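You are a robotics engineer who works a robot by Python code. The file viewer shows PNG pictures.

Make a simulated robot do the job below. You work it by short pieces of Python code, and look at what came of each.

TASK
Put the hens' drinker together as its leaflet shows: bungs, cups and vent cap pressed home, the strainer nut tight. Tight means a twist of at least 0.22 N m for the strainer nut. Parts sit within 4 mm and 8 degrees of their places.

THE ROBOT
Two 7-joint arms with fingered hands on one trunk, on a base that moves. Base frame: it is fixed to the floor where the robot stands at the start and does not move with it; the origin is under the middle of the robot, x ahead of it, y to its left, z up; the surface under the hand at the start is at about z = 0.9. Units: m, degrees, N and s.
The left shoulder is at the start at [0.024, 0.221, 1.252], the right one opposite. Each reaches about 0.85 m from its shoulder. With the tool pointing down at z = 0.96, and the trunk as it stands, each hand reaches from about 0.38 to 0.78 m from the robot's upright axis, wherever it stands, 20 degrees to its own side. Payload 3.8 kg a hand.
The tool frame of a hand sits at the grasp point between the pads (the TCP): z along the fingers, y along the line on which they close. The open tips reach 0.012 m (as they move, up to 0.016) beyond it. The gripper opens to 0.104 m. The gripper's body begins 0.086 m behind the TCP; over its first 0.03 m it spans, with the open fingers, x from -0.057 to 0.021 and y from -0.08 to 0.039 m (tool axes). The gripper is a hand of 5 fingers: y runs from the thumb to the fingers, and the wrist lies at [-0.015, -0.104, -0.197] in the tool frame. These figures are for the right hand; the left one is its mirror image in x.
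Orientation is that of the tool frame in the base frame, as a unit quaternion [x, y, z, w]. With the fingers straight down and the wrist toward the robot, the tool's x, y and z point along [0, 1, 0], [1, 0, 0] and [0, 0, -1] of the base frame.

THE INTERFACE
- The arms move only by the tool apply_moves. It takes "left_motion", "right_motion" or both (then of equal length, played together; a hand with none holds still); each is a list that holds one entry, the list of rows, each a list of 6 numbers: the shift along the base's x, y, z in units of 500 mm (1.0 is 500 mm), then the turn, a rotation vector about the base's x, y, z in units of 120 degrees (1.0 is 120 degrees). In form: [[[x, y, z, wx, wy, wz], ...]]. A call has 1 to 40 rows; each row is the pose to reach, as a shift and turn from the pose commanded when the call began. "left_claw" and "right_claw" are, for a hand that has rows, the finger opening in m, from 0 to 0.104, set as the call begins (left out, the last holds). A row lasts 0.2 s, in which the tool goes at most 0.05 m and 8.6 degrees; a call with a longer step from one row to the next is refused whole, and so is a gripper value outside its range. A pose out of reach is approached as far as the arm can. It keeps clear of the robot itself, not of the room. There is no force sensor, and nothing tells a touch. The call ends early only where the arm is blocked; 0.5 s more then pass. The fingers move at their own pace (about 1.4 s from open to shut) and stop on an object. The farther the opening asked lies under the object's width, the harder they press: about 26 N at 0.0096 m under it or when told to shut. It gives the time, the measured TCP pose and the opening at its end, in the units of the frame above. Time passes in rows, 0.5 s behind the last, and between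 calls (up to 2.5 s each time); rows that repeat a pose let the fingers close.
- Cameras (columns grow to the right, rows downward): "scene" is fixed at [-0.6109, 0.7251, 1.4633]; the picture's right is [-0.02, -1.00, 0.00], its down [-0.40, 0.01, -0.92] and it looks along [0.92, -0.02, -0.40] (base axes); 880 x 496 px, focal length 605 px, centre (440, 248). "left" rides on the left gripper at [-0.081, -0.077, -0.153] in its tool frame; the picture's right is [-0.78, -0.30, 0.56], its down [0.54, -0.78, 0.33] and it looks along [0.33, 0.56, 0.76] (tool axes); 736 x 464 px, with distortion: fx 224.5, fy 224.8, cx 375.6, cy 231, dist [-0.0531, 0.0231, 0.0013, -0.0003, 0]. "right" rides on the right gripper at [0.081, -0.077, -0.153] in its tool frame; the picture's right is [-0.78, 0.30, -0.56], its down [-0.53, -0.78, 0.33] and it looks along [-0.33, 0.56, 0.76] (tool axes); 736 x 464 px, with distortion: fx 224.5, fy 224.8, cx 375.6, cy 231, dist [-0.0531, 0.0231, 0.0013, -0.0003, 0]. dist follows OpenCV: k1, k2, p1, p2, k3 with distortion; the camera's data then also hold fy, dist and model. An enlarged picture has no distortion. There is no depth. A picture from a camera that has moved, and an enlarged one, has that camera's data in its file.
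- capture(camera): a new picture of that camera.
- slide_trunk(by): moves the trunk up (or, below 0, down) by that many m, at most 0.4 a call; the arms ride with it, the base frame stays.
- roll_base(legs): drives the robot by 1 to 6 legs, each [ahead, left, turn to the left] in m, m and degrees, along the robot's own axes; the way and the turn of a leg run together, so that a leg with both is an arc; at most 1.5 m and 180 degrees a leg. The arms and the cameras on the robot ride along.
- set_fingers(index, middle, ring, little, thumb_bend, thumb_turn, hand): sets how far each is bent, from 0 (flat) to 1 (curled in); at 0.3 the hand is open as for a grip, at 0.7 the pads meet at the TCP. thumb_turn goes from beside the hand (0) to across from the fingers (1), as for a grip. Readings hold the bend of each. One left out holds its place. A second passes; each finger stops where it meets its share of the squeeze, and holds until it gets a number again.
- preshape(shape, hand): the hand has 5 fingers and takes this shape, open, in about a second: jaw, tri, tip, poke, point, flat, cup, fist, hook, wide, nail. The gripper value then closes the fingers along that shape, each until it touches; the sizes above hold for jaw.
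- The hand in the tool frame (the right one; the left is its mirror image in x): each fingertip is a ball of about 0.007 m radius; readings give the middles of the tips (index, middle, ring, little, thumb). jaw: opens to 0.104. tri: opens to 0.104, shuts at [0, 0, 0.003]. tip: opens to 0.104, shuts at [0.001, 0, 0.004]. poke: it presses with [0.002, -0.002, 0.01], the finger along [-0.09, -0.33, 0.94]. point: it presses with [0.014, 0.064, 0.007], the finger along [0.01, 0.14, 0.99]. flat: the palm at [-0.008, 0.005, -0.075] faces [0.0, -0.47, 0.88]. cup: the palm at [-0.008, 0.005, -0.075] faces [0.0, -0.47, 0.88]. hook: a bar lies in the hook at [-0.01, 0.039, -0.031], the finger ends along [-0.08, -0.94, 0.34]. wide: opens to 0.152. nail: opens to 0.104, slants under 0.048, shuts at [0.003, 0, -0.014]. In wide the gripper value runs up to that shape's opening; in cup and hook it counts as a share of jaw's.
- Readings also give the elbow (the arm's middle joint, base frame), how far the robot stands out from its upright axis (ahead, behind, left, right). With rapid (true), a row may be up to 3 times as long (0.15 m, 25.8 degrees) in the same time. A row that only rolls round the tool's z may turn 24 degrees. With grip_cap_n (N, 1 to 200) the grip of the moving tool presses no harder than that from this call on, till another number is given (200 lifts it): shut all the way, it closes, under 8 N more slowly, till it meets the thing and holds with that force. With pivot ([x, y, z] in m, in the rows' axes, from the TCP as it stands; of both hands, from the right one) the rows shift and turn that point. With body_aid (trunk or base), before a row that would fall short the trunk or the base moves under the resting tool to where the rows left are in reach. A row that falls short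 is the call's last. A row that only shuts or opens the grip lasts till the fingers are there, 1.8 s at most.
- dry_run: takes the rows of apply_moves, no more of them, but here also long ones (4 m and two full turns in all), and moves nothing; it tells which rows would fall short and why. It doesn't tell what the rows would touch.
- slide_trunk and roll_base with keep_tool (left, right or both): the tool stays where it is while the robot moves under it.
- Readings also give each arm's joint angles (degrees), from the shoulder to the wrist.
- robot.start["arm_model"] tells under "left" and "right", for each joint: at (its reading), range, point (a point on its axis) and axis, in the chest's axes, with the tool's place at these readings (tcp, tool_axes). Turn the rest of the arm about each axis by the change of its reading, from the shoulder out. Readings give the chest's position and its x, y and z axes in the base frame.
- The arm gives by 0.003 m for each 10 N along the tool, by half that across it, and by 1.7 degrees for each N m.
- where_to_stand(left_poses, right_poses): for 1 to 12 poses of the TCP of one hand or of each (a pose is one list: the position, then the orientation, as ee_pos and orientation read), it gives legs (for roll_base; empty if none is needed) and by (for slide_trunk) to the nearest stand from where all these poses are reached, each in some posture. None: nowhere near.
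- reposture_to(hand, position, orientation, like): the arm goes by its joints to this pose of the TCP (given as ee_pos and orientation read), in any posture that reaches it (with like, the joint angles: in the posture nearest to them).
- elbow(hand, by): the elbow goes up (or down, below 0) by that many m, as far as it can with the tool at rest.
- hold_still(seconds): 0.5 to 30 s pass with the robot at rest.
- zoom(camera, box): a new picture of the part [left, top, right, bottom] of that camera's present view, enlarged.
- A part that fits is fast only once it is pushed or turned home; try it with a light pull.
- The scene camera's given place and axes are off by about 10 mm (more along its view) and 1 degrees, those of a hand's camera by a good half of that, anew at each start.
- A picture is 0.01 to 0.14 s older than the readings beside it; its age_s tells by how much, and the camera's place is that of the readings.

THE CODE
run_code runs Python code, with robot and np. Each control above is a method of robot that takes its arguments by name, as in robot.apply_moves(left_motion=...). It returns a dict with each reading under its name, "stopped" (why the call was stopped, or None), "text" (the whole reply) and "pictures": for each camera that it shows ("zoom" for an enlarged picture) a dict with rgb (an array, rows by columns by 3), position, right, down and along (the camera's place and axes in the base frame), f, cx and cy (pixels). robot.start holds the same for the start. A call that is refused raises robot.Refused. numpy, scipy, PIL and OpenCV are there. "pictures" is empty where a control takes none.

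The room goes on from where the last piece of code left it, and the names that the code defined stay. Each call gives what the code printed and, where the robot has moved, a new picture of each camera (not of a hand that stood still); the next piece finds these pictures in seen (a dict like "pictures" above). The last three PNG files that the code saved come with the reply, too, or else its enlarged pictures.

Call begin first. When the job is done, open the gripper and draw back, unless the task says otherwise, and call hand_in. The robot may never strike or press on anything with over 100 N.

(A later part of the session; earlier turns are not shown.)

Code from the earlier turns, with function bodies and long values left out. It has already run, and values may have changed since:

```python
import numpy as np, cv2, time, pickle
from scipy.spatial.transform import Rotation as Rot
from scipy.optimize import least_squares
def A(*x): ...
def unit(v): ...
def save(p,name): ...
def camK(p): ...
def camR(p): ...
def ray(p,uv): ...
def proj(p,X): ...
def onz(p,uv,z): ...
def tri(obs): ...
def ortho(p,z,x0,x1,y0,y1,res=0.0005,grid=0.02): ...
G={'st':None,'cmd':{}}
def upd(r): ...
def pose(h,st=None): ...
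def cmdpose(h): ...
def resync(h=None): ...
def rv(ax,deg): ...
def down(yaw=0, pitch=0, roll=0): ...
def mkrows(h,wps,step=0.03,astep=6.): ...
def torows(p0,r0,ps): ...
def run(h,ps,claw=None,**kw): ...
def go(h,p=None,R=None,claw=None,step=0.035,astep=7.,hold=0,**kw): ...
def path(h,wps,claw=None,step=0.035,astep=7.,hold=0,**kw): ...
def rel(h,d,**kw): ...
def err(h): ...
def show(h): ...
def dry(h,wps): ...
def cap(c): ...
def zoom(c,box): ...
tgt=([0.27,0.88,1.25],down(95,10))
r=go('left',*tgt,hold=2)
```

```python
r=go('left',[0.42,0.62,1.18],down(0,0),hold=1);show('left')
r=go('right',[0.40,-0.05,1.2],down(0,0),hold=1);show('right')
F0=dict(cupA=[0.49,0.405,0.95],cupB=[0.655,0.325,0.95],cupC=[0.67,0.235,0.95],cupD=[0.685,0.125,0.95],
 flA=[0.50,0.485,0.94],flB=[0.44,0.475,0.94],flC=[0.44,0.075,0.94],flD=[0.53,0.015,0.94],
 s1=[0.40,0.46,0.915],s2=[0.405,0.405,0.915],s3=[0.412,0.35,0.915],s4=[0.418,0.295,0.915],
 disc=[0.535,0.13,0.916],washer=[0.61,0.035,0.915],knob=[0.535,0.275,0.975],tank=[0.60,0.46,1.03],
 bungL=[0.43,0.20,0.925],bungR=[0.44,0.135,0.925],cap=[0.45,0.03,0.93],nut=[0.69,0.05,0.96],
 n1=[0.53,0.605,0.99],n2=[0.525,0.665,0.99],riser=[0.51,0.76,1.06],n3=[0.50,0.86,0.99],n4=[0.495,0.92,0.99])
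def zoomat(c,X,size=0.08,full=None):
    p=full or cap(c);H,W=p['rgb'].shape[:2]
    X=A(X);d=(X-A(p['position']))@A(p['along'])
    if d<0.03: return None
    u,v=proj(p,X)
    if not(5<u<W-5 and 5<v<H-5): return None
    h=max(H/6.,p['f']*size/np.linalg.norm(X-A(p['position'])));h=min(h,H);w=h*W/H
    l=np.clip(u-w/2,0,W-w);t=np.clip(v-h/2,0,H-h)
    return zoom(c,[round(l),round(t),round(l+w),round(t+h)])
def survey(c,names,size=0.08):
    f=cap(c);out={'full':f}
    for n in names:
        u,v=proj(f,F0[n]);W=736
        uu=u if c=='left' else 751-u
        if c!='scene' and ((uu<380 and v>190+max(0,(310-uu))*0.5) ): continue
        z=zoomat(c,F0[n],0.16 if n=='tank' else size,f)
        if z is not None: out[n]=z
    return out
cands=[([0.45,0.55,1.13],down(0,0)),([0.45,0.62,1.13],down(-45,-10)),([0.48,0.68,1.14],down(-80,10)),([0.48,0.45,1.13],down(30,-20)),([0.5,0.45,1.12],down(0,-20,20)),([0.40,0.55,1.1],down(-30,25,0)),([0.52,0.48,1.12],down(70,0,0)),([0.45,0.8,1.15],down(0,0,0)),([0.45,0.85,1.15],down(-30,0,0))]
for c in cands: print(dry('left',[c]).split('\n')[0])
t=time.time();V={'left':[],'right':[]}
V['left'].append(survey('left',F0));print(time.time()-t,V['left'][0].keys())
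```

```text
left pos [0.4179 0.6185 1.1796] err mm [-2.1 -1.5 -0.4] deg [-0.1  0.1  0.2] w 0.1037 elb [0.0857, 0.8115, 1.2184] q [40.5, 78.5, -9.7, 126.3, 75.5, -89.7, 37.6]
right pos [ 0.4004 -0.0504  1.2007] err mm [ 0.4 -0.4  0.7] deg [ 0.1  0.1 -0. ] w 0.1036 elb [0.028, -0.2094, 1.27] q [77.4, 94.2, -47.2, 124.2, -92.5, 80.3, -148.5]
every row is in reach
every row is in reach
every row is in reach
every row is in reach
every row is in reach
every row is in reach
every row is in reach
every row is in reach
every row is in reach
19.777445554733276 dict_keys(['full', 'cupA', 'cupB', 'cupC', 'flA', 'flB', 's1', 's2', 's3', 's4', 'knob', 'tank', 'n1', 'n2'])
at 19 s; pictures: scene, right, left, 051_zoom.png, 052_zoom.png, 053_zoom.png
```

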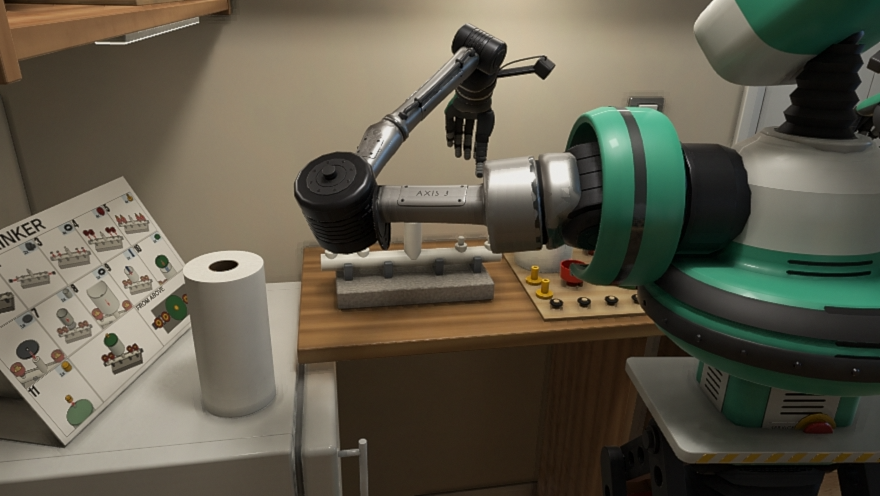

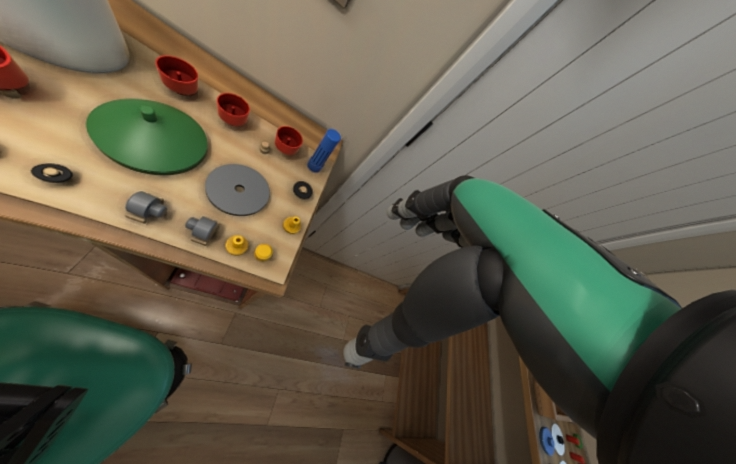

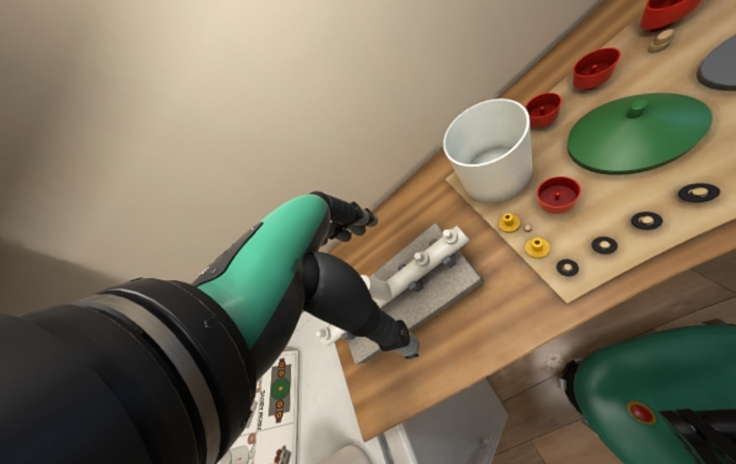

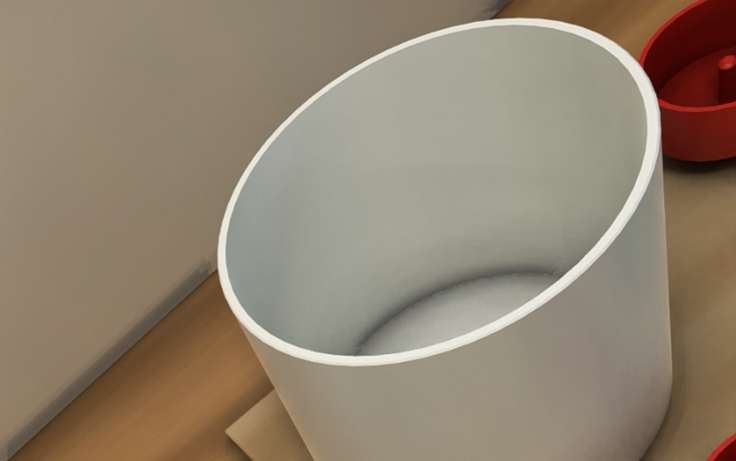

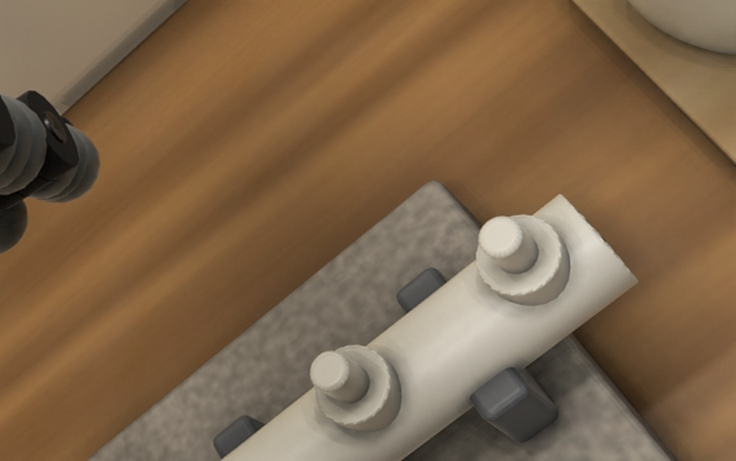

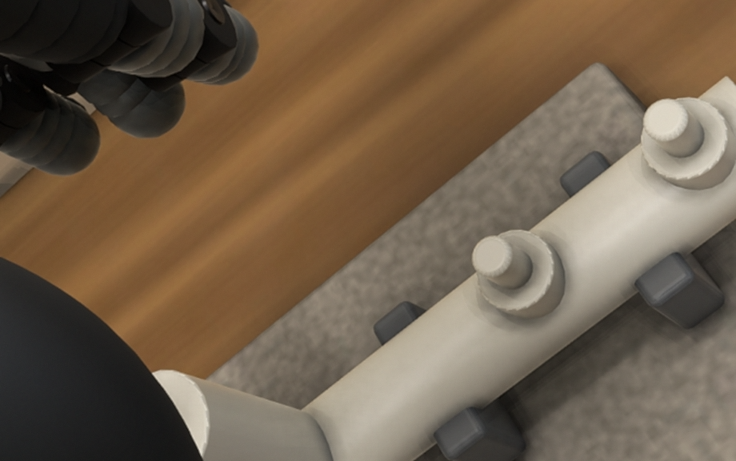

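```python
names=['cupA','cupB','cupC','flA','flB','s1','s3','disc','tank','n1','n2','riser','n3','n4']
for c in cands:
    r=go('left',*c,hold=3);show('left')
    if G['fail']: break
    V['left'].append(survey('left',names))
def mosaic(ims,cols=3,w=490):
    ims=[np.asarray(i['rgb'] if isinstance(i,dict) else i).astype(np.uint8) for i in ims]
    h=int(round(w*ims[0].shape[0]/ims[0].shape[1]))
    ims=[cv2.resize(i,(w,h),interpolation=cv2.INTER_AREA) for i in ims]
    while len(ims)%cols: ims.append(np.zeros_like(ims[0]))
    return np.vstack([np.hstack(ims[i:i+cols]) for i in range(0,len(ims),cols)])
save(mosaic([v['full'] for v in V['left'][1:]]),'a.png')
pickle.dump(V,open('V.pkl','wb'))
```

```text
left pos [0.4472 0.5479 1.1286] err mm [-2.8 -2.1 -1.4] deg [-0.1  0.1  0.3] w 0.1037 elb [0.1528, 0.7771, 1.1638] q [48.8, 61.6, -26.5, 127.4, 58.3, -95.2, 45.1]
left pos [0.4502 0.6177 1.1297] err mm [ 0.2 -2.3 -0.3] deg [-0.3 -0.3 -0.2] w 0.1037 elb [0.1464, 0.7841, 1.1735] q [50.1, 63.7, -21.7, 105.1, 86.6, -95.1, -15.2]
left pos [0.4773 0.6796 1.1414] err mm [-2.7 -0.4  1.4] deg [-0.4  0.2  0.2] w 0.1037 elb [0.1795, 0.7587, 1.1662] q [55.9, 55.6, -16.8, 72.4, 104.0, -106.9, -65.0]
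left pos [0.4791 0.4499 1.1307] err mm [-0.9 -0.1  0.7] deg [ 0.4 -0.1 -0. ] w 0.1037 elb [0.2633, 0.6886, 1.2231] q [82.1, 39.0, -60.3, 101.5, 67.1, -112.9, 81.9]
left pos [0.499  0.4489 1.12  ] err mm [-1.  -1.1  0. ] deg [-0.3 -0.  -0.1] w 0.1037 elb [0.2829, 0.6633, 1.2684] q [96.1, 33.6, -80.3, 93.9, 69.0, -105.2, 45.5]
left pos [0.3998 0.5501 1.1001] err mm [-0.2  0.1  0.1] deg [-0.2  0.   0.1] w 0.1037 elb [-0.0325, 0.8137, 1.2728] q [75.1, 107.7, -77.4, 141.7, 78.6, -21.5, 12.9]
TEXT: ['left hand out of reach, approached as far as the arm can: row 2 (row 2: joint 4 at its end (1 is at the shoulder); short by 0.004 m and 3.0 degrees)', "left joints allow a turn about the tool's z of: [10.0, 0.0]"]
left pos [0.4136 0.5425 1.1016] err mm [0. 0. 0.] deg [0. 0. 0.] w 0.1037 elb [-0.0061, 0.8177, 1.2617] q [78.0, 102.3, -77.7, 143.9, 55.6, -32.7, 43.3]
at 34 s; pictures: scene, left, a.png
```

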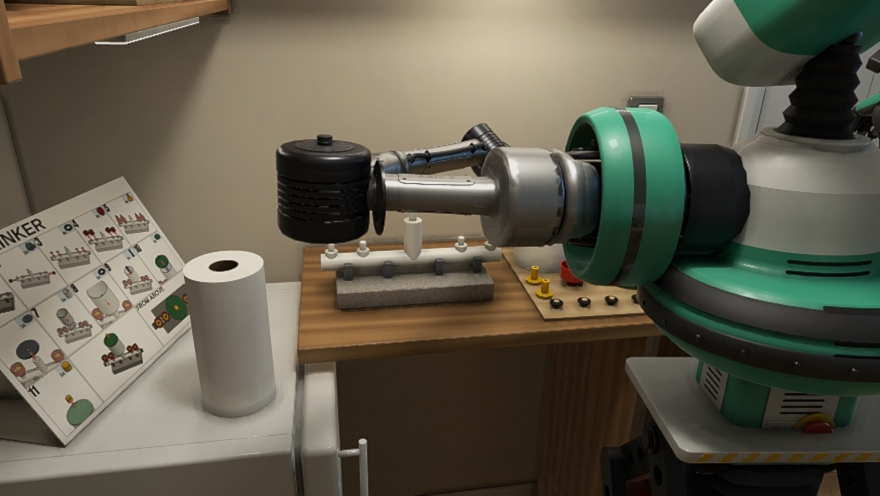

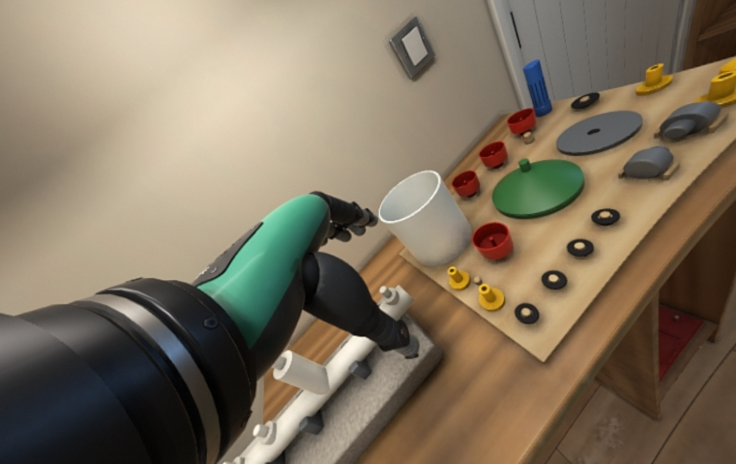

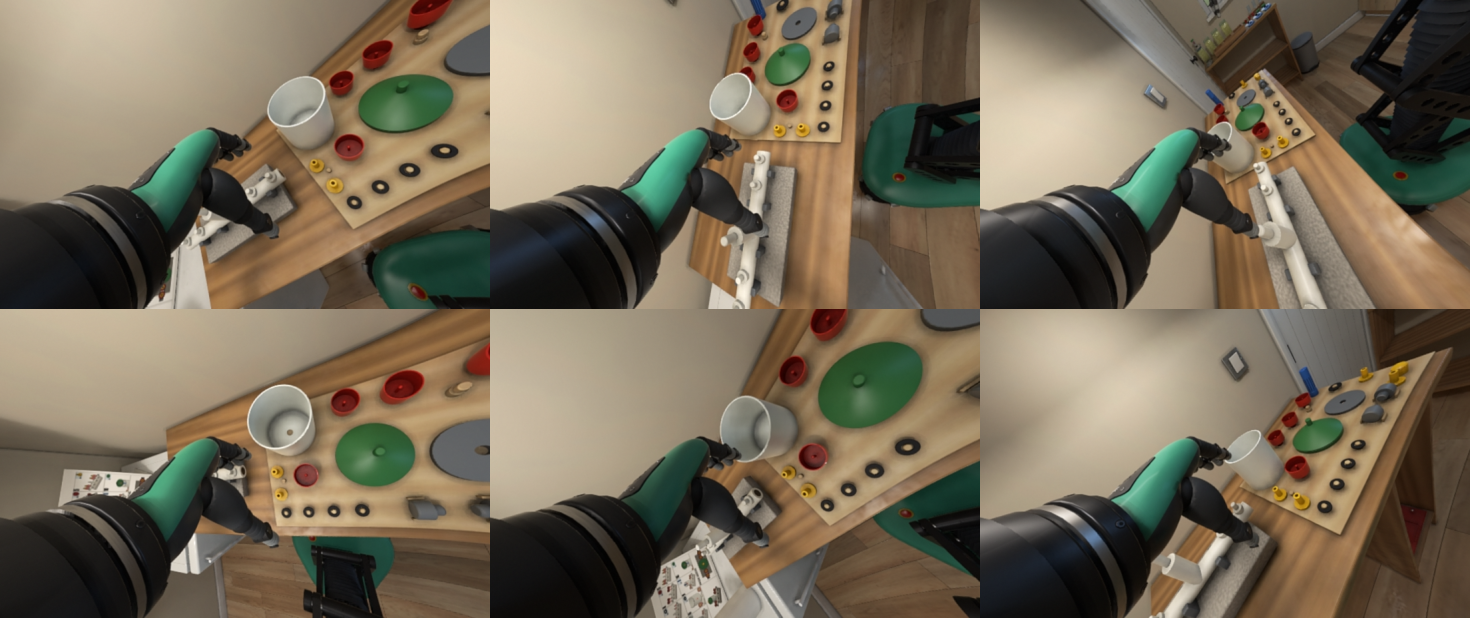

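```python
r=go('left',[0.5,0.55,1.14],down(0,0),hold=0)
for c in [([0.52,0.50,1.13],down(60,0,0)),([0.45,0.8,1.15],down(0,0,0)),([0.45,0.88,1.15],down(-10,0,0)),([0.47,0.93,1.13],down(20,0,0))]:
    print(dry('left',[c]).split('\n')[0])
    r=go('left',*c,hold=3);show('left')
    if G['fail']: break
    V['left'].append(survey('left',names))
r=go('left',[0.45,0.8,1.18],down(0,0),hold=0)
rc=[([0.45,0.10,1.13],down(0,0)),([0.47,0.0,1.12],down(35,0)),([0.50,0.15,1.13],down(-30,-15)),([0.52,0.28,1.13],down(10,-10,-20)),([0.50,0.40,1.14],down(40,0,0)),([0.55,0.12,1.12],down(70,10,0)),([0.58,0.05,1.10],down(-20,0,0))]
for c in rc: print(dry('right',[c]).split('\n')[0])
save(mosaic([v['full'] for v in V['left'][7:]],2),'a.png')
```

```text
every row is in reach
left pos [0.5165 0.5007 1.1314] err mm [-3.5  0.7  1.4] deg [ 0.2 -0.3 -0.3] w 0.1037 elb [0.2678, 0.6849, 1.2847] q [100.9, 39.1, -86.9, 99.1, 62.8, -113.7, 110.9]
every row is in reach
left pos [0.4503 0.7994 1.1498] err mm [ 0.3 -0.6 -0.2] deg [ 0.  -0.2 -0.3] w 0.1037 elb [0.0267, 0.8193, 1.2531] q [101.7, 94.9, -82.8, 100.7, 88.5, -69.0, 6.0]
every row is in reach
left pos [0.4467 0.8791 1.1508] err mm [-3.3 -0.9  0.8] deg [ 0.  -0.  -0.1] w 0.1037 elb [0.0428, 0.8187, 1.2599] q [100.5, 91.7, -81.4, 79.9, 100.8, -71.8, -22.5]
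every row is in reach
left pos [0.4697 0.9297 1.1307] err mm [-0.3 -0.3  0.7] deg [-0.   0.2 -0.4] w 0.1037 elb [0.0607, 0.8157, 1.258] q [97.0, 89.1, -81.3, 77.8, 82.0, -66.2, 8.6]
every row is in reach
right hand would fall short: row 1 (row 1: joint 7 at its end (1 is at the shoulder); short by 0.035 m and 11.0 degrees; another posture of the arm reaches the last pose; with body_aid the robot looks for a place from which the rows are in reach)
every row is in reach
every row is in reach
every row is in reach
right hand would fall short: row 1, 2 (row 1: joint 7 at its end (1 is at the shoulder); short by 0.023 m and 8.0 degrees; another posture of the arm reaches the last pose; with body_aid the robot looks for a place from which the rows are in reach)
every row is in reach
at 45 s; pictures: scene, left, a.png
```

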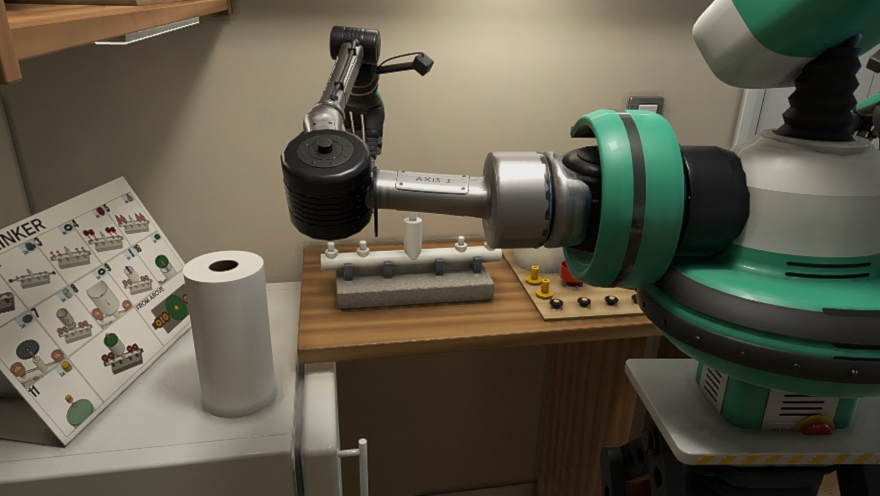

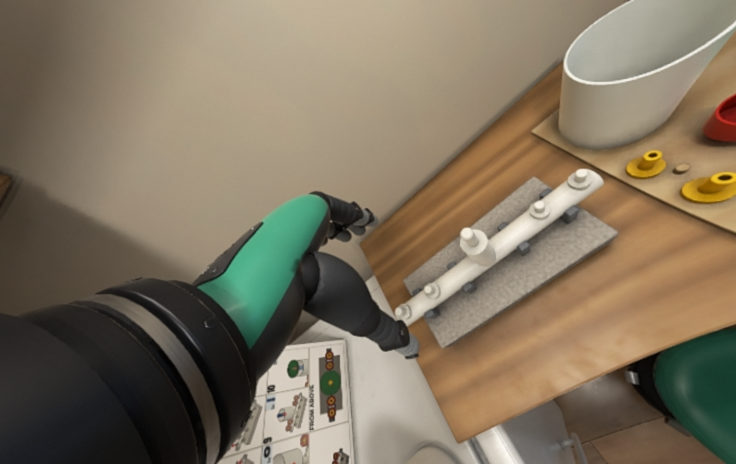

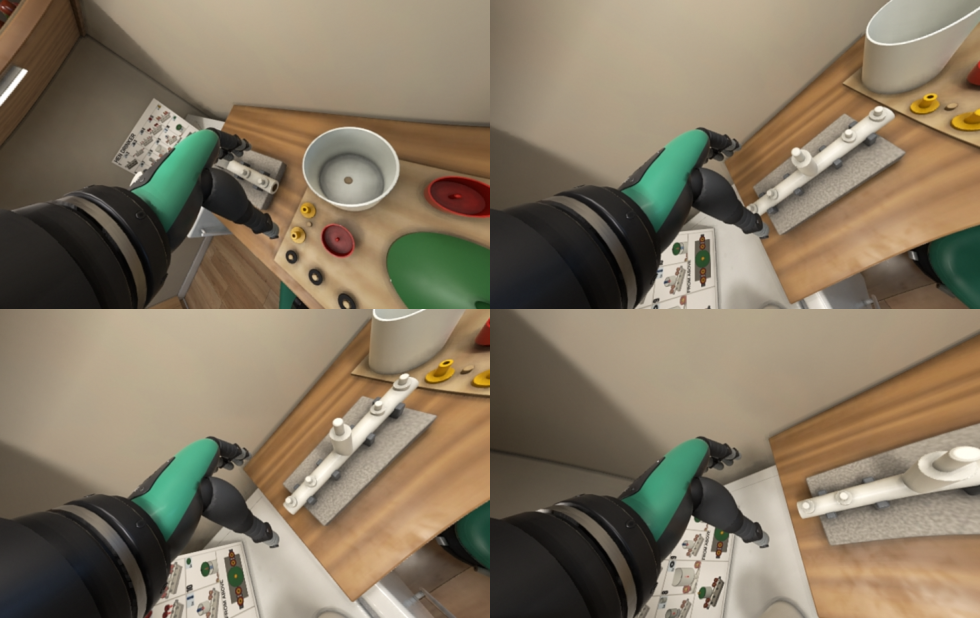

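```python
r=go('right',[0.36,-0.12,1.22],down(0,0),hold=0);show('right')
try:
    r=upd(robot.reposture_to(hand='right',position=[0.36,-0.12,1.22],orientation=list(down(0,0).as_quat()),like=[80,90,-60,110,85,-75,10]));resync('right');show('right')
except robot.Refused as e: print('refused',e)
for c in rc: print(dry('right',[c]).split('\n')[0])
```

```text
right pos [ 0.3601 -0.1203  1.2202] err mm [ 0.1 -0.3  0.2] deg [ 0.2 -0.   0. ] w 0.1036 elb [-0.0357, -0.2033, 1.2819] q [79.5, 107.4, -47.8, 120.1, -81.6, 77.5, -163.0]
right pos [ 0.3607 -0.1198  1.2195] err mm [0. 0. 0.] deg [0. 0. 0.] w 0.1036 elb [-0.0326, -0.2009, 1.2731] q [87.3, 106.0, -54.7, 120.6, 96.2, -79.6, 17.5]
every row is in reach
every row is in reach
every row is in reach
every row is in reach
every row is in reach
every row is in reach
every row is in reach
at 52 s; pictures: scene, right
```

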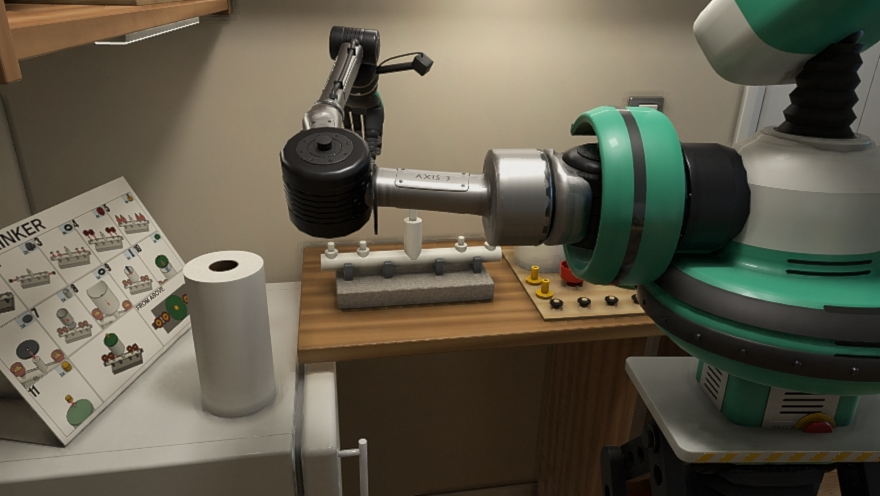

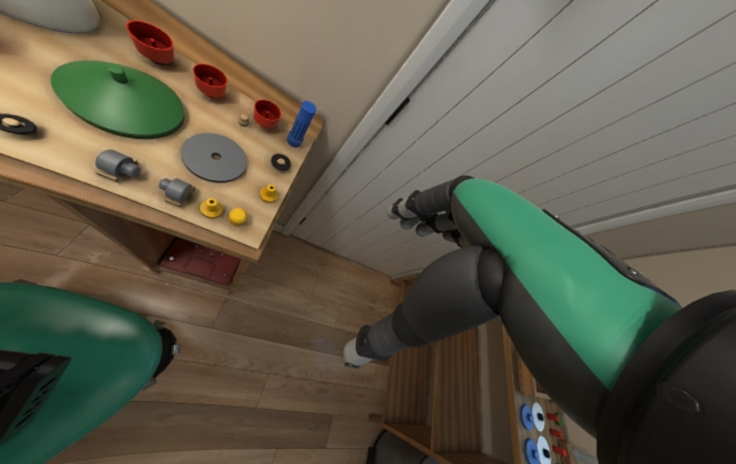

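```python
namesR=['cupA','cupB','cupC','cupD','flA','flB','flC','flD','s2','s4','disc','tank','washer','knob','bungL','bungR','cap','nut','n1']
for c in rc:
    r=go('right',*c,hold=3);show('right')
    if G['fail']: break
    V['right'].append(survey('right',namesR))
save(mosaic([v['full'] for v in V['right']]),'a.png')
pickle.dump(V,open('V.pkl','wb'))
```

```text
right pos [0.4503 0.099  1.1294] err mm [ 0.3 -1.  -0.6] deg [ 0.2 -0.2  0.3] w 0.1036 elb [0.1654, -0.1717, 1.2262] q [78.1, 66.2, -58.8, 127.2, 64.5, -87.0, 55.8]
right pos [0.4698 0.0004 1.1191] err mm [-0.2  0.4 -0.9] deg [0.2 0.2 0.2] w 0.1036 elb [0.1021, -0.1969, 1.233] q [70.7, 79.7, -54.1, 109.6, 95.2, -67.8, -6.7]
right pos [0.498  0.1501 1.13  ] err mm [-2.   0.1  0. ] deg [-0.   0.1  0.2] w 0.1036 elb [0.262, -0.0853, 1.2394] q [87.6, 41.0, -67.7, 100.7, 66.5, -107.4, 81.2]
right pos [0.5201 0.2786 1.1298] err mm [ 0.1 -1.4 -0.2] deg [ 0.  -0.1  0.2] w 0.1036 elb [0.3088, 0.024, 1.2808] q [97.1, 17.6, -81.4, 88.5, 60.8, -99.4, 47.3]
right pos [0.4987 0.3996 1.1417] err mm [-1.3 -0.4  1.7] deg [ 0.1 -0.   0.4] w 0.1036 elb [0.3141, 0.0288, 1.2442] q [89.3, 16.6, -71.9, 91.2, 67.0, -75.7, 32.7]
right pos [0.5479 0.1208 1.1206] err mm [-2.1  0.8  0.6] deg [ 0.1 -0.2  0.5] w 0.1037 elb [0.2235, -0.127, 1.1981] q [74.0, 50.6, -54.0, 83.1, 107.0, -74.0, -43.3]
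right pos [0.5783 0.0491 1.0997] err mm [-1.7 -0.9 -0.3] deg [ 0.1 -0.1  0. ] w 0.1037 elb [0.2239, -0.1289, 1.2163] q [81.0, 51.8, -66.8, 97.9, 51.7, -86.5, 60.5]
at 68 s; pictures: scene, right, a.png
```

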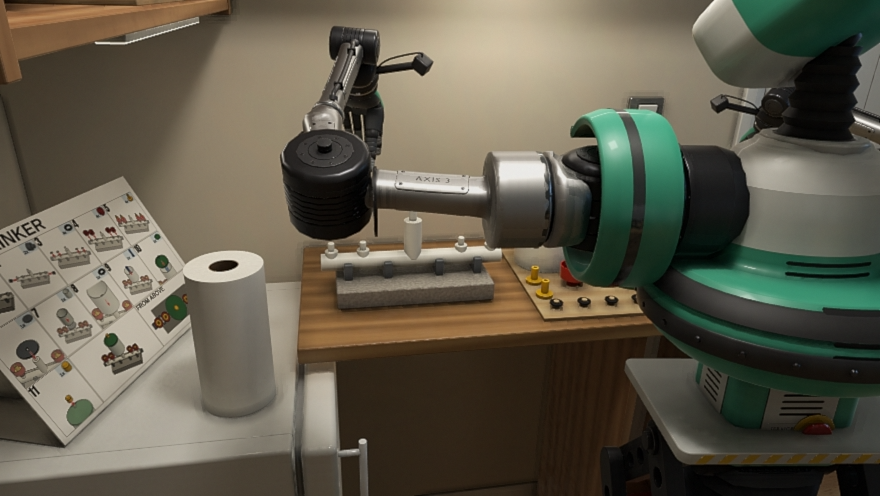

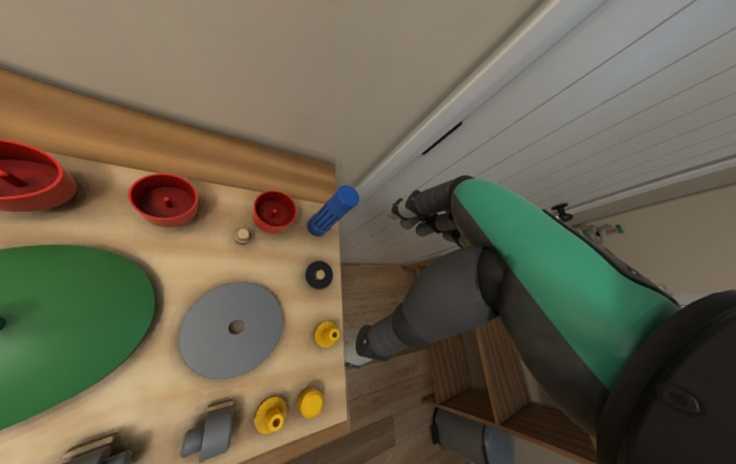

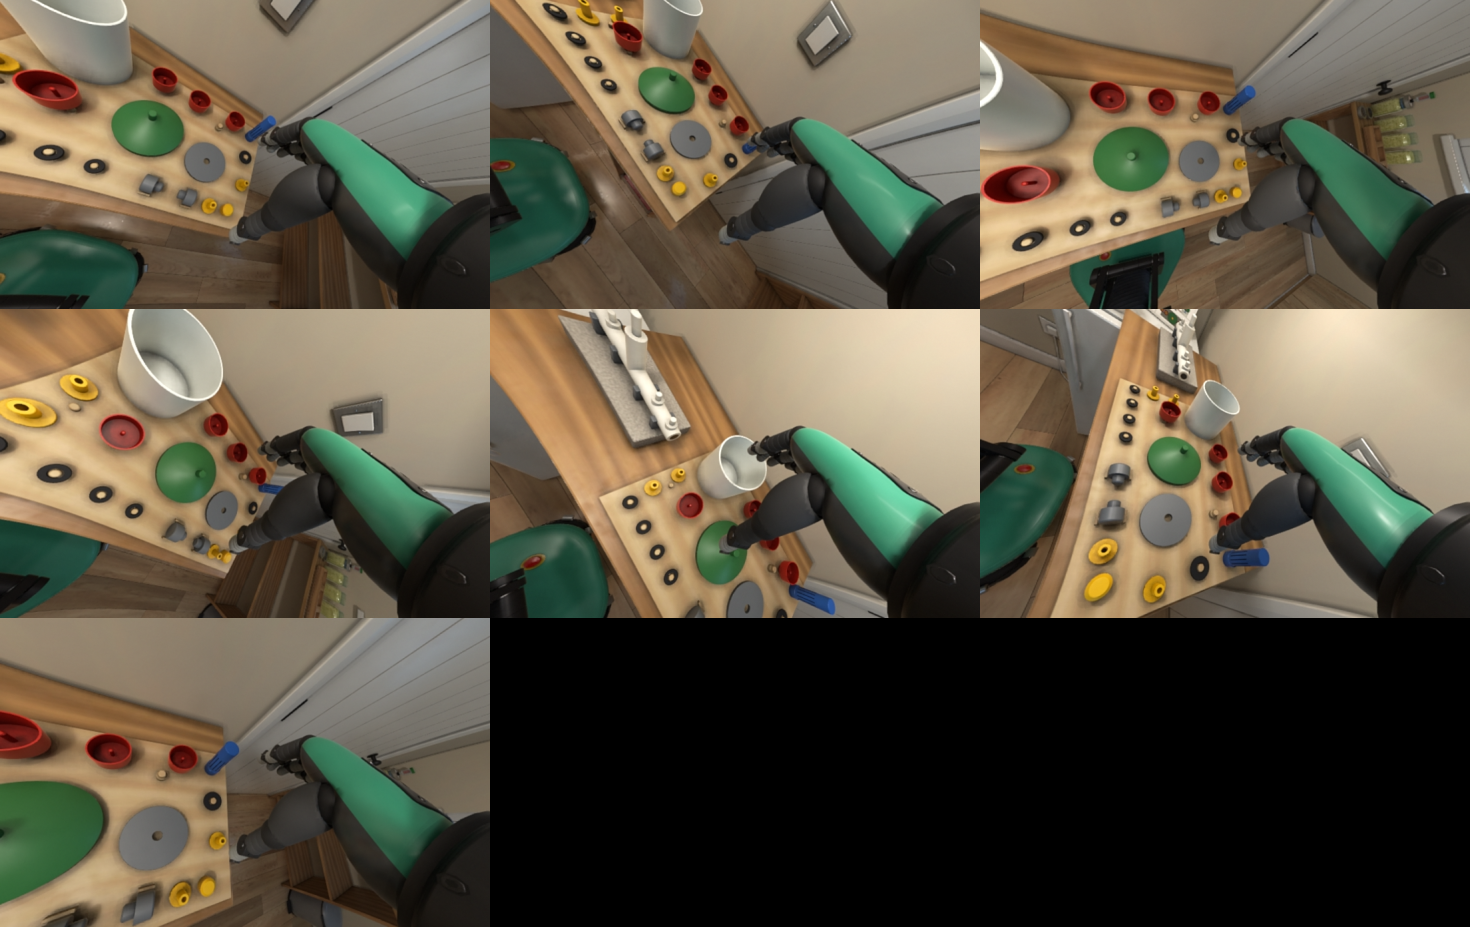

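```python
lib3 = r'''
from scipy import ndimage as ndi
CAL={'left':np.zeros(6),'right':np.zeros(6),'scene':np.zeros(6)}
def cal(p,x=None):
    x=CAL[p['cam']] if x is None else x
    if 'raw' in p: p=p['raw']
    R=camR(p);q=dict(p);q['raw']=p
    R2=R@Rot.from_rotvec(x[3:6]).as_matrix()
    q['position']=A(p['position'])+R@x[:3];q['right'],q['down'],q['along']=R2.T
    return q
def rect(p,c,half,res):
    n=int(round(half/res));g=np.arange(-n,n+1)*res
    X,Y=np.meshgrid(c[0]-g,c[1]-g,indexing='ij')
    uv=proj(p,np.stack([X,Y,np.full_like(X,c[2])],-1)).astype(np.float32)
    return cv2.remap(np.asarray(p['rgb']).astype(np.uint8),uv[...,0],uv[...,1],cv2.INTER_CUBIC,borderMode=cv2.BORDER_REPLICATE),n
def findcirc(p,c,rads,search=0.014,sign=1,res=0.00025,chan=None):
    # sign=+1: brighter outside
    c=A(c);im,n=rect(p,c,max(rads)+search+0.002,res)
    g=im.astype(np.float32).mean(2) if chan is None else im.astype(np.float32)@A(chan).astype(np.float32)
    g=np.log(np.maximum(g,0)+15)
    g=cv2.GaussianBlur(g,(0,0),1.0)
    gx=cv2.Sobel(g,cv2.CV_32F,1,0)/8;gy=cv2.Sobel(g,cv2.CV_32F,0,1)/8
    m=np.hypot(gx,gy);s=1/(m+0.03);gx*=s;gy*=s
    best=(-1e9,)
    for r in rads:
        k=int(r/res)+3;yy,xx=np.mgrid[-k:k+1,-k:k+1].astype(np.float32);rr=np.hypot(xx,yy)+1e-6
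        w=np.exp(-0.5*((rr-r/res)/0.7)**2);w/=w.sum()
        sc=sign*(cv2.filter2D(gx,-1,w*xx/rr)+cv2.filter2D(gy,-1,w*yy/rr))
        ns=int(search/res);sub=sc[n-ns:n+ns+1,n-ns:n+ns+1]
        i,j=np.unravel_index(sub.argmax(),sub.shape)
        if sub[i,j]>best[0]: best=(float(sub[i,j]),r,i-ns,j-ns)
    s,r,i,j=best
    im=im.copy();cv2.circle(im,(n+j,n+i),int(round(r/res)),(0,255,255),1)
    return c-A(i*res,j*res,0),r,s,im
def mosaic(ims,cols=3,w=490):
    ims=[np.asarray(i['rgb'] if isinstance(i,dict) else i).astype(np.uint8) for i in ims]
    h=int(round(w*ims[0].shape[0]/ims[0].shape[1]))
    ims=[cv2.resize(i,(w,h),interpolation=cv2.INTER_AREA) for i in ims]
    while len(ims)%cols: ims.append(np.zeros_like(ims[0]))
    return np.vstack([np.hstack(ims[i:i+cols]) for i in range(0,len(ims),cols)])
'''
open('lib3.py','w').write(lib3); exec(lib3)
spec={'fl':(np.arange(0.003,0.0046,0.00025),1),'cu':(np.arange(0.023,0.029,0.00025),1),'ta':(np.arange(0.052,0.064,0.0005),1)}
obs=[];ims=[]
for c in V:
    for i,v in enumerate(V[c]):
        for n,p in v.items():
            if n[:2] in spec:
                X,r,s,im=findcirc(p,F0[n],spec[n[:2]][0],0.022,1,0.00025 if n[:2]!='ta' else 0.0004)
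                obs.append((c,i,n,X,r,s));cv2.putText(im,'%s%d %s %.2f'%(c[0],i,n,s),(2,20),0,im.shape[0]/300,(255,255,255),1);ims.append(im)
print(len(obs));save(mosaic(ims,14,110),'a.png')
for n in ['flA','flB','flC','cupA','tank']:
    print(n);[print('  ',o[0],o[1],o[3],round(o[4],4),round(o[5],2)) for o in obs if o[2]==n]
```

```text
91
flA
   left 0 [0.4968 0.4778 0.94  ] 0.0035 0.9
   left 1 [0.501 0.477 0.94 ] 0.0035 0.9
   left 2 [0.4958 0.4828 0.94  ] 0.0035 0.9
   left 3 [0.496  0.4865 0.94  ] 0.0035 0.91
   left 4 [0.501  0.4718 0.94  ] 0.0035 0.9
   left 5 [0.4983 0.476  0.94  ] 0.0035 0.91
   left 6 [0.4973 0.478  0.94  ] 0.0035 0.9
   left 7 [0.5065 0.4753 0.94  ] 0.0035 0.89
   left 8 [0.4993 0.48   0.94  ] 0.0035 0.89
   left 9 [0.4978 0.4823 0.94  ] 0.0035 0.9
   right 1 [0.4795 0.463  0.94  ] 0.0032 0.54
   right 3 [0.5045 0.4927 0.94  ] 0.004 0.9
   right 4 [0.5068 0.4852 0.94  ] 0.0038 0.89
   right 5 [0.5025 0.504  0.94  ] 0.0038 0.91
flB
   left 0 [0.4385 0.4682 0.94  ] 0.0035 0.9
   left 1 [0.4427 0.4675 0.94  ] 0.0035 0.88
   left 2 [0.4375 0.473  0.94  ] 0.0035 0.9
   left 3 [0.438 0.477 0.94 ] 0.0035 0.91
   left 4 [0.4427 0.4622 0.94  ] 0.0035 0.91
   left 5 [0.44   0.4667 0.94  ] 0.0035 0.91
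   left 6 [0.44   0.4688 0.94  ] 0.0035 0.9
   left 7 [0.4482 0.4657 0.94  ] 0.0035 0.92
   right 1 [0.445 0.497 0.94 ] 0.003 0.72
   right 3 [0.4417 0.4817 0.94  ] 0.004 0.89
   right 4 [0.4442 0.4745 0.94  ] 0.0038 0.89
   right 5 [0.4393 0.493  0.94  ] 0.0038 0.92
flC
   right 0 [0.4475 0.0697 0.94  ] 0.004 0.84
   right 1 [0.4455 0.0762 0.94  ] 0.004 0.86
   right 2 [0.4452 0.0638 0.94  ] 0.0038 0.87
   right 3 [0.4445 0.067  0.94  ] 0.0038 0.89
   right 5 [0.44   0.0702 0.94  ] 0.0032 0.88
   right 6 [0.4385 0.0707 0.94  ] 0.0038 0.85
cupA
   left 0 [0.4878 0.4028 0.95  ] 0.0245 0.82
   left 1 [0.492  0.4025 0.95  ] 0.0245 0.84
   left 2 [0.4865 0.4083 0.95  ] 0.0242 0.82
   left 3 [0.4865 0.413  0.95  ] 0.024 0.83
   left 4 [0.492  0.3973 0.95  ] 0.0245 0.87
   left 5 [0.4898 0.402  0.95  ] 0.0245 0.84
   left 6 [0.4878 0.404  0.95  ] 0.0242 0.84
   left 7 [0.4972 0.4008 0.95  ] 0.0245 0.86
   right 0 [0.4997 0.4183 0.95  ] 0.0265 0.85
   right 1 [0.4985 0.427  0.95  ] 0.0258 0.47
   right 2 [0.4962 0.4103 0.95  ] 0.0262 0.84
   right 3 [0.4952 0.4123 0.95  ] 0.0265 0.85
   right 4 [0.4972 0.405  0.95  ] 0.0262 0.85
   right 5 [0.493  0.4225 0.95  ] 0.0268 0.85
tank
   left 0 [0.6028 0.4412 1.03  ] 0.059 0.71
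   left 1 [0.6064 0.4408 1.03  ] 0.059 0.74
   left 2 [0.6008 0.4452 1.03  ] 0.0585 0.73
   left 4 [0.6048 0.4384 1.03  ] 0.059 0.58
   left 6 [0.6036 0.4396 1.03  ] 0.058 0.57
   left 7 [0.6092 0.4404 1.03  ] 0.0595 0.76
   left 8 [0.606  0.4416 1.03  ] 0.059 0.39
   right 3 [0.62  0.456 1.03 ] 0.064 0.28
   right 4 [0.6216 0.4468 1.03  ] 0.0625 0.26
   right 5 [0.6216 0.4816 1.03  ] 0.0635 0.28
at 68 s; pictures: a.png
```

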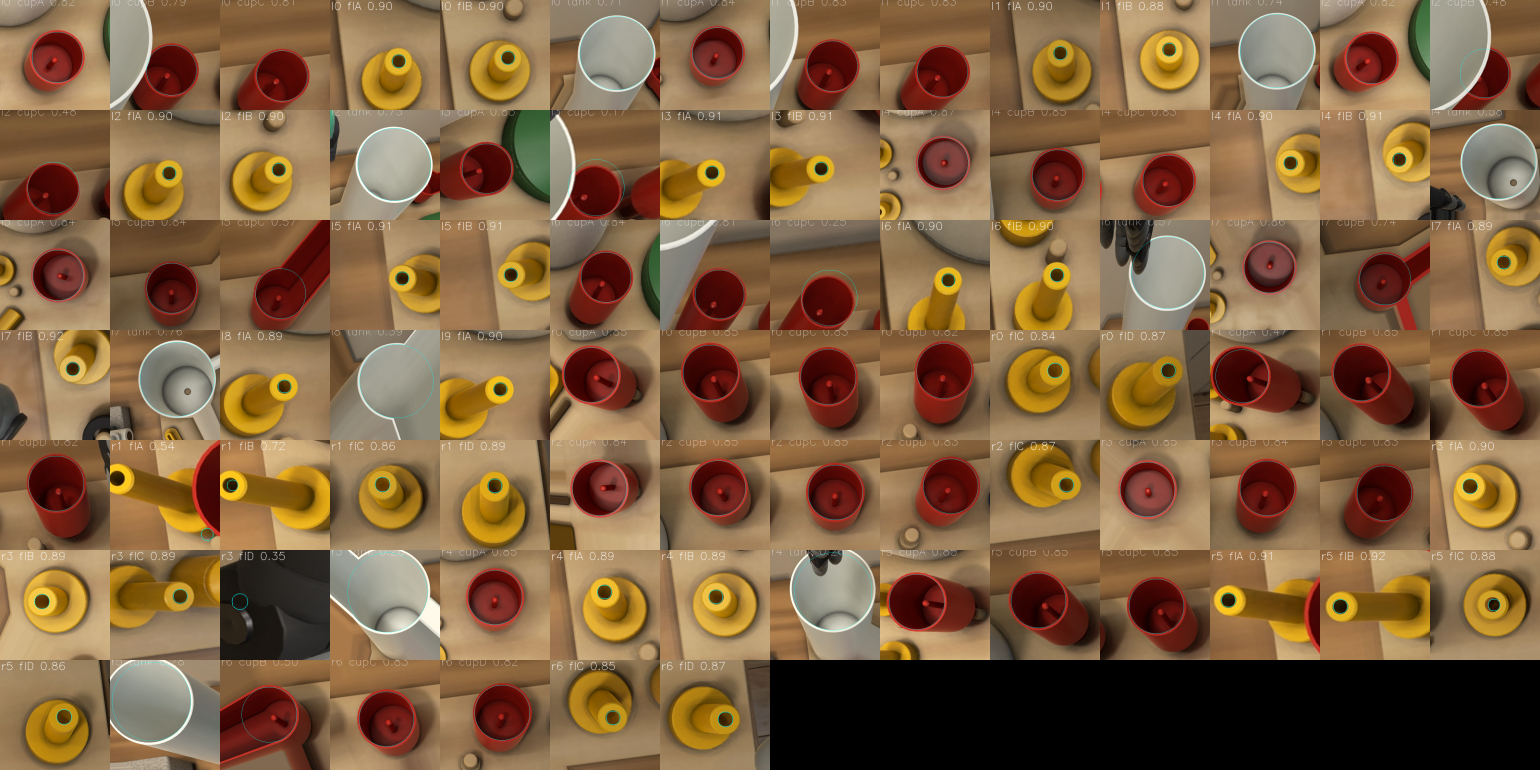

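```python
def bundle(O,pts):
    ns=sorted({o[1] for o in O});
    x0=np.r_[CAL['left'],CAL['right'],np.concatenate([pts[n] for n in ns])]
    dirs=[camR(p).T@ray(p,uv) for p,n,uv in O];Rs=[camR(p) for p,n,uv in O]
    def res(x):
        out=[]
        for (p,n,uv),d,R in zip(O,dirs,Rs):
            k=x[:6] if p['cam']=='left' else x[6:12]
            X=x[12+3*ns.index(n):15+3*ns.index(n)]
            o=A(p['position'])+R@k[:3];v=R@Rot.from_rotvec(k[3:]).apply(d)
            e=X-o;out.append(e-v*(e@v))
        return np.concatenate(out)*1000
    s=least_squares(res,x0,loss='soft_l1',f_scale=0.7,x_scale=0.001)
    return s,ns,res(s.x).reshape(-1,3)
O=[];tag=[]
for c,i,n,X,r,s in obs:
    if s>0.78 and n!='tank' or (n=='tank' and s>0.7):
        p=V[c][i][n];O.append((p,n,proj(p,X)));tag.append((c,i,n))
s,ns,rs=bundle(O,F0)
CAL['left']=s.x[:6];CAL['right']=s.x[6:12]
print(CAL['left'][:3]*1000,np.degrees(CAL['left'][3:]),CAL['right'][:3]*1000,np.degrees(CAL['right'][3:]))
F=dict((k,A(v)) for k,v in F0.items())
for k,n in enumerate(ns): F[n]=s.x[12+3*k:15+3*k];print(n,F[n])
print('rms',np.sqrt((rs**2).sum(1).mean()))
for c in V:
    for i in range(len(V[c])):
        m=[k for k,t in enumerate(tag) if t[:2]==(c,i)]
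        if m: print(c,i,len(m),rs[m].mean(0).round(2),rs[m].std(0).round(2))
```

```text
[-3.39   -1.3653 -8.1852] [ 0.1919 -0.7924 -0.0995] [-3.7293  2.0568 14.203 ] [-0.6851 -0.3668 -0.1273]
cupA [0.4944 0.403  0.9512]
cupB [0.6512 0.3168 0.9509]
cupC [0.6602 0.225  0.9513]
cupD [0.6788 0.1156 0.9521]
flA [0.5035 0.4795 0.9414]
flB [0.4438 0.4698 0.941 ]
flC [0.4435 0.0716 0.9418]
flD [0.5282 0.0139 0.9427]
tank [0.6086 0.4426 1.0369]
rms 0.8919066801909354
left 0 6 [ 0.97 -0.2   0.61] [0.24 0.07 0.16]
left 1 6 [-1.57 -0.57 -0.73] [0.29 0.21 0.22]
left 2 4 [-0.05 -0.1  -0.01] [0.1  0.13 0.08]
left 3 3 [ 0.53  0.31 -0.14] [0.03 0.07 0.1 ]
left 4 5 [0.16 0.71 0.01] [0.06 0.16 0.17]
left 5 4 [-0.04  0.12  0.03] [0.1  0.13 0.09]
left 6 4 [-0.32 -0.33 -0.22] [0.11 0.25 0.17]
left 7 4 [-0.13  0.34  0.11] [0.2  0.15 0.04]
left 8 1 [-0.24  0.52 -0.42] [0. 0. 0.]
left 9 1 [ 0.09  0.32 -0.25] [0. 0. 0.]
right 0 6 [-0.77 -0.25 -0.46] [0.14 0.17 0.23]
right 1 5 [0.04 0.51 0.23] [0.23 0.21 0.16]
right 2 5 [0.42 0.88 0.08] [0.48 0.21 0.33]
right 3 6 [ 0.4  -0.53  0.17] [0.17 0.12 0.29]
right 4 3 [-0.28 -0.19 -0.08] [0.13 0.12 0.  ]
right 5 7 [-0.02 -0.02  0.12] [0.13 0.23 0.18]
right 6 4 [ 0.47 -0.38  0.03] [0.21 0.32 0.14]
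at 68 s; pictures: none, as the robot has not moved
```

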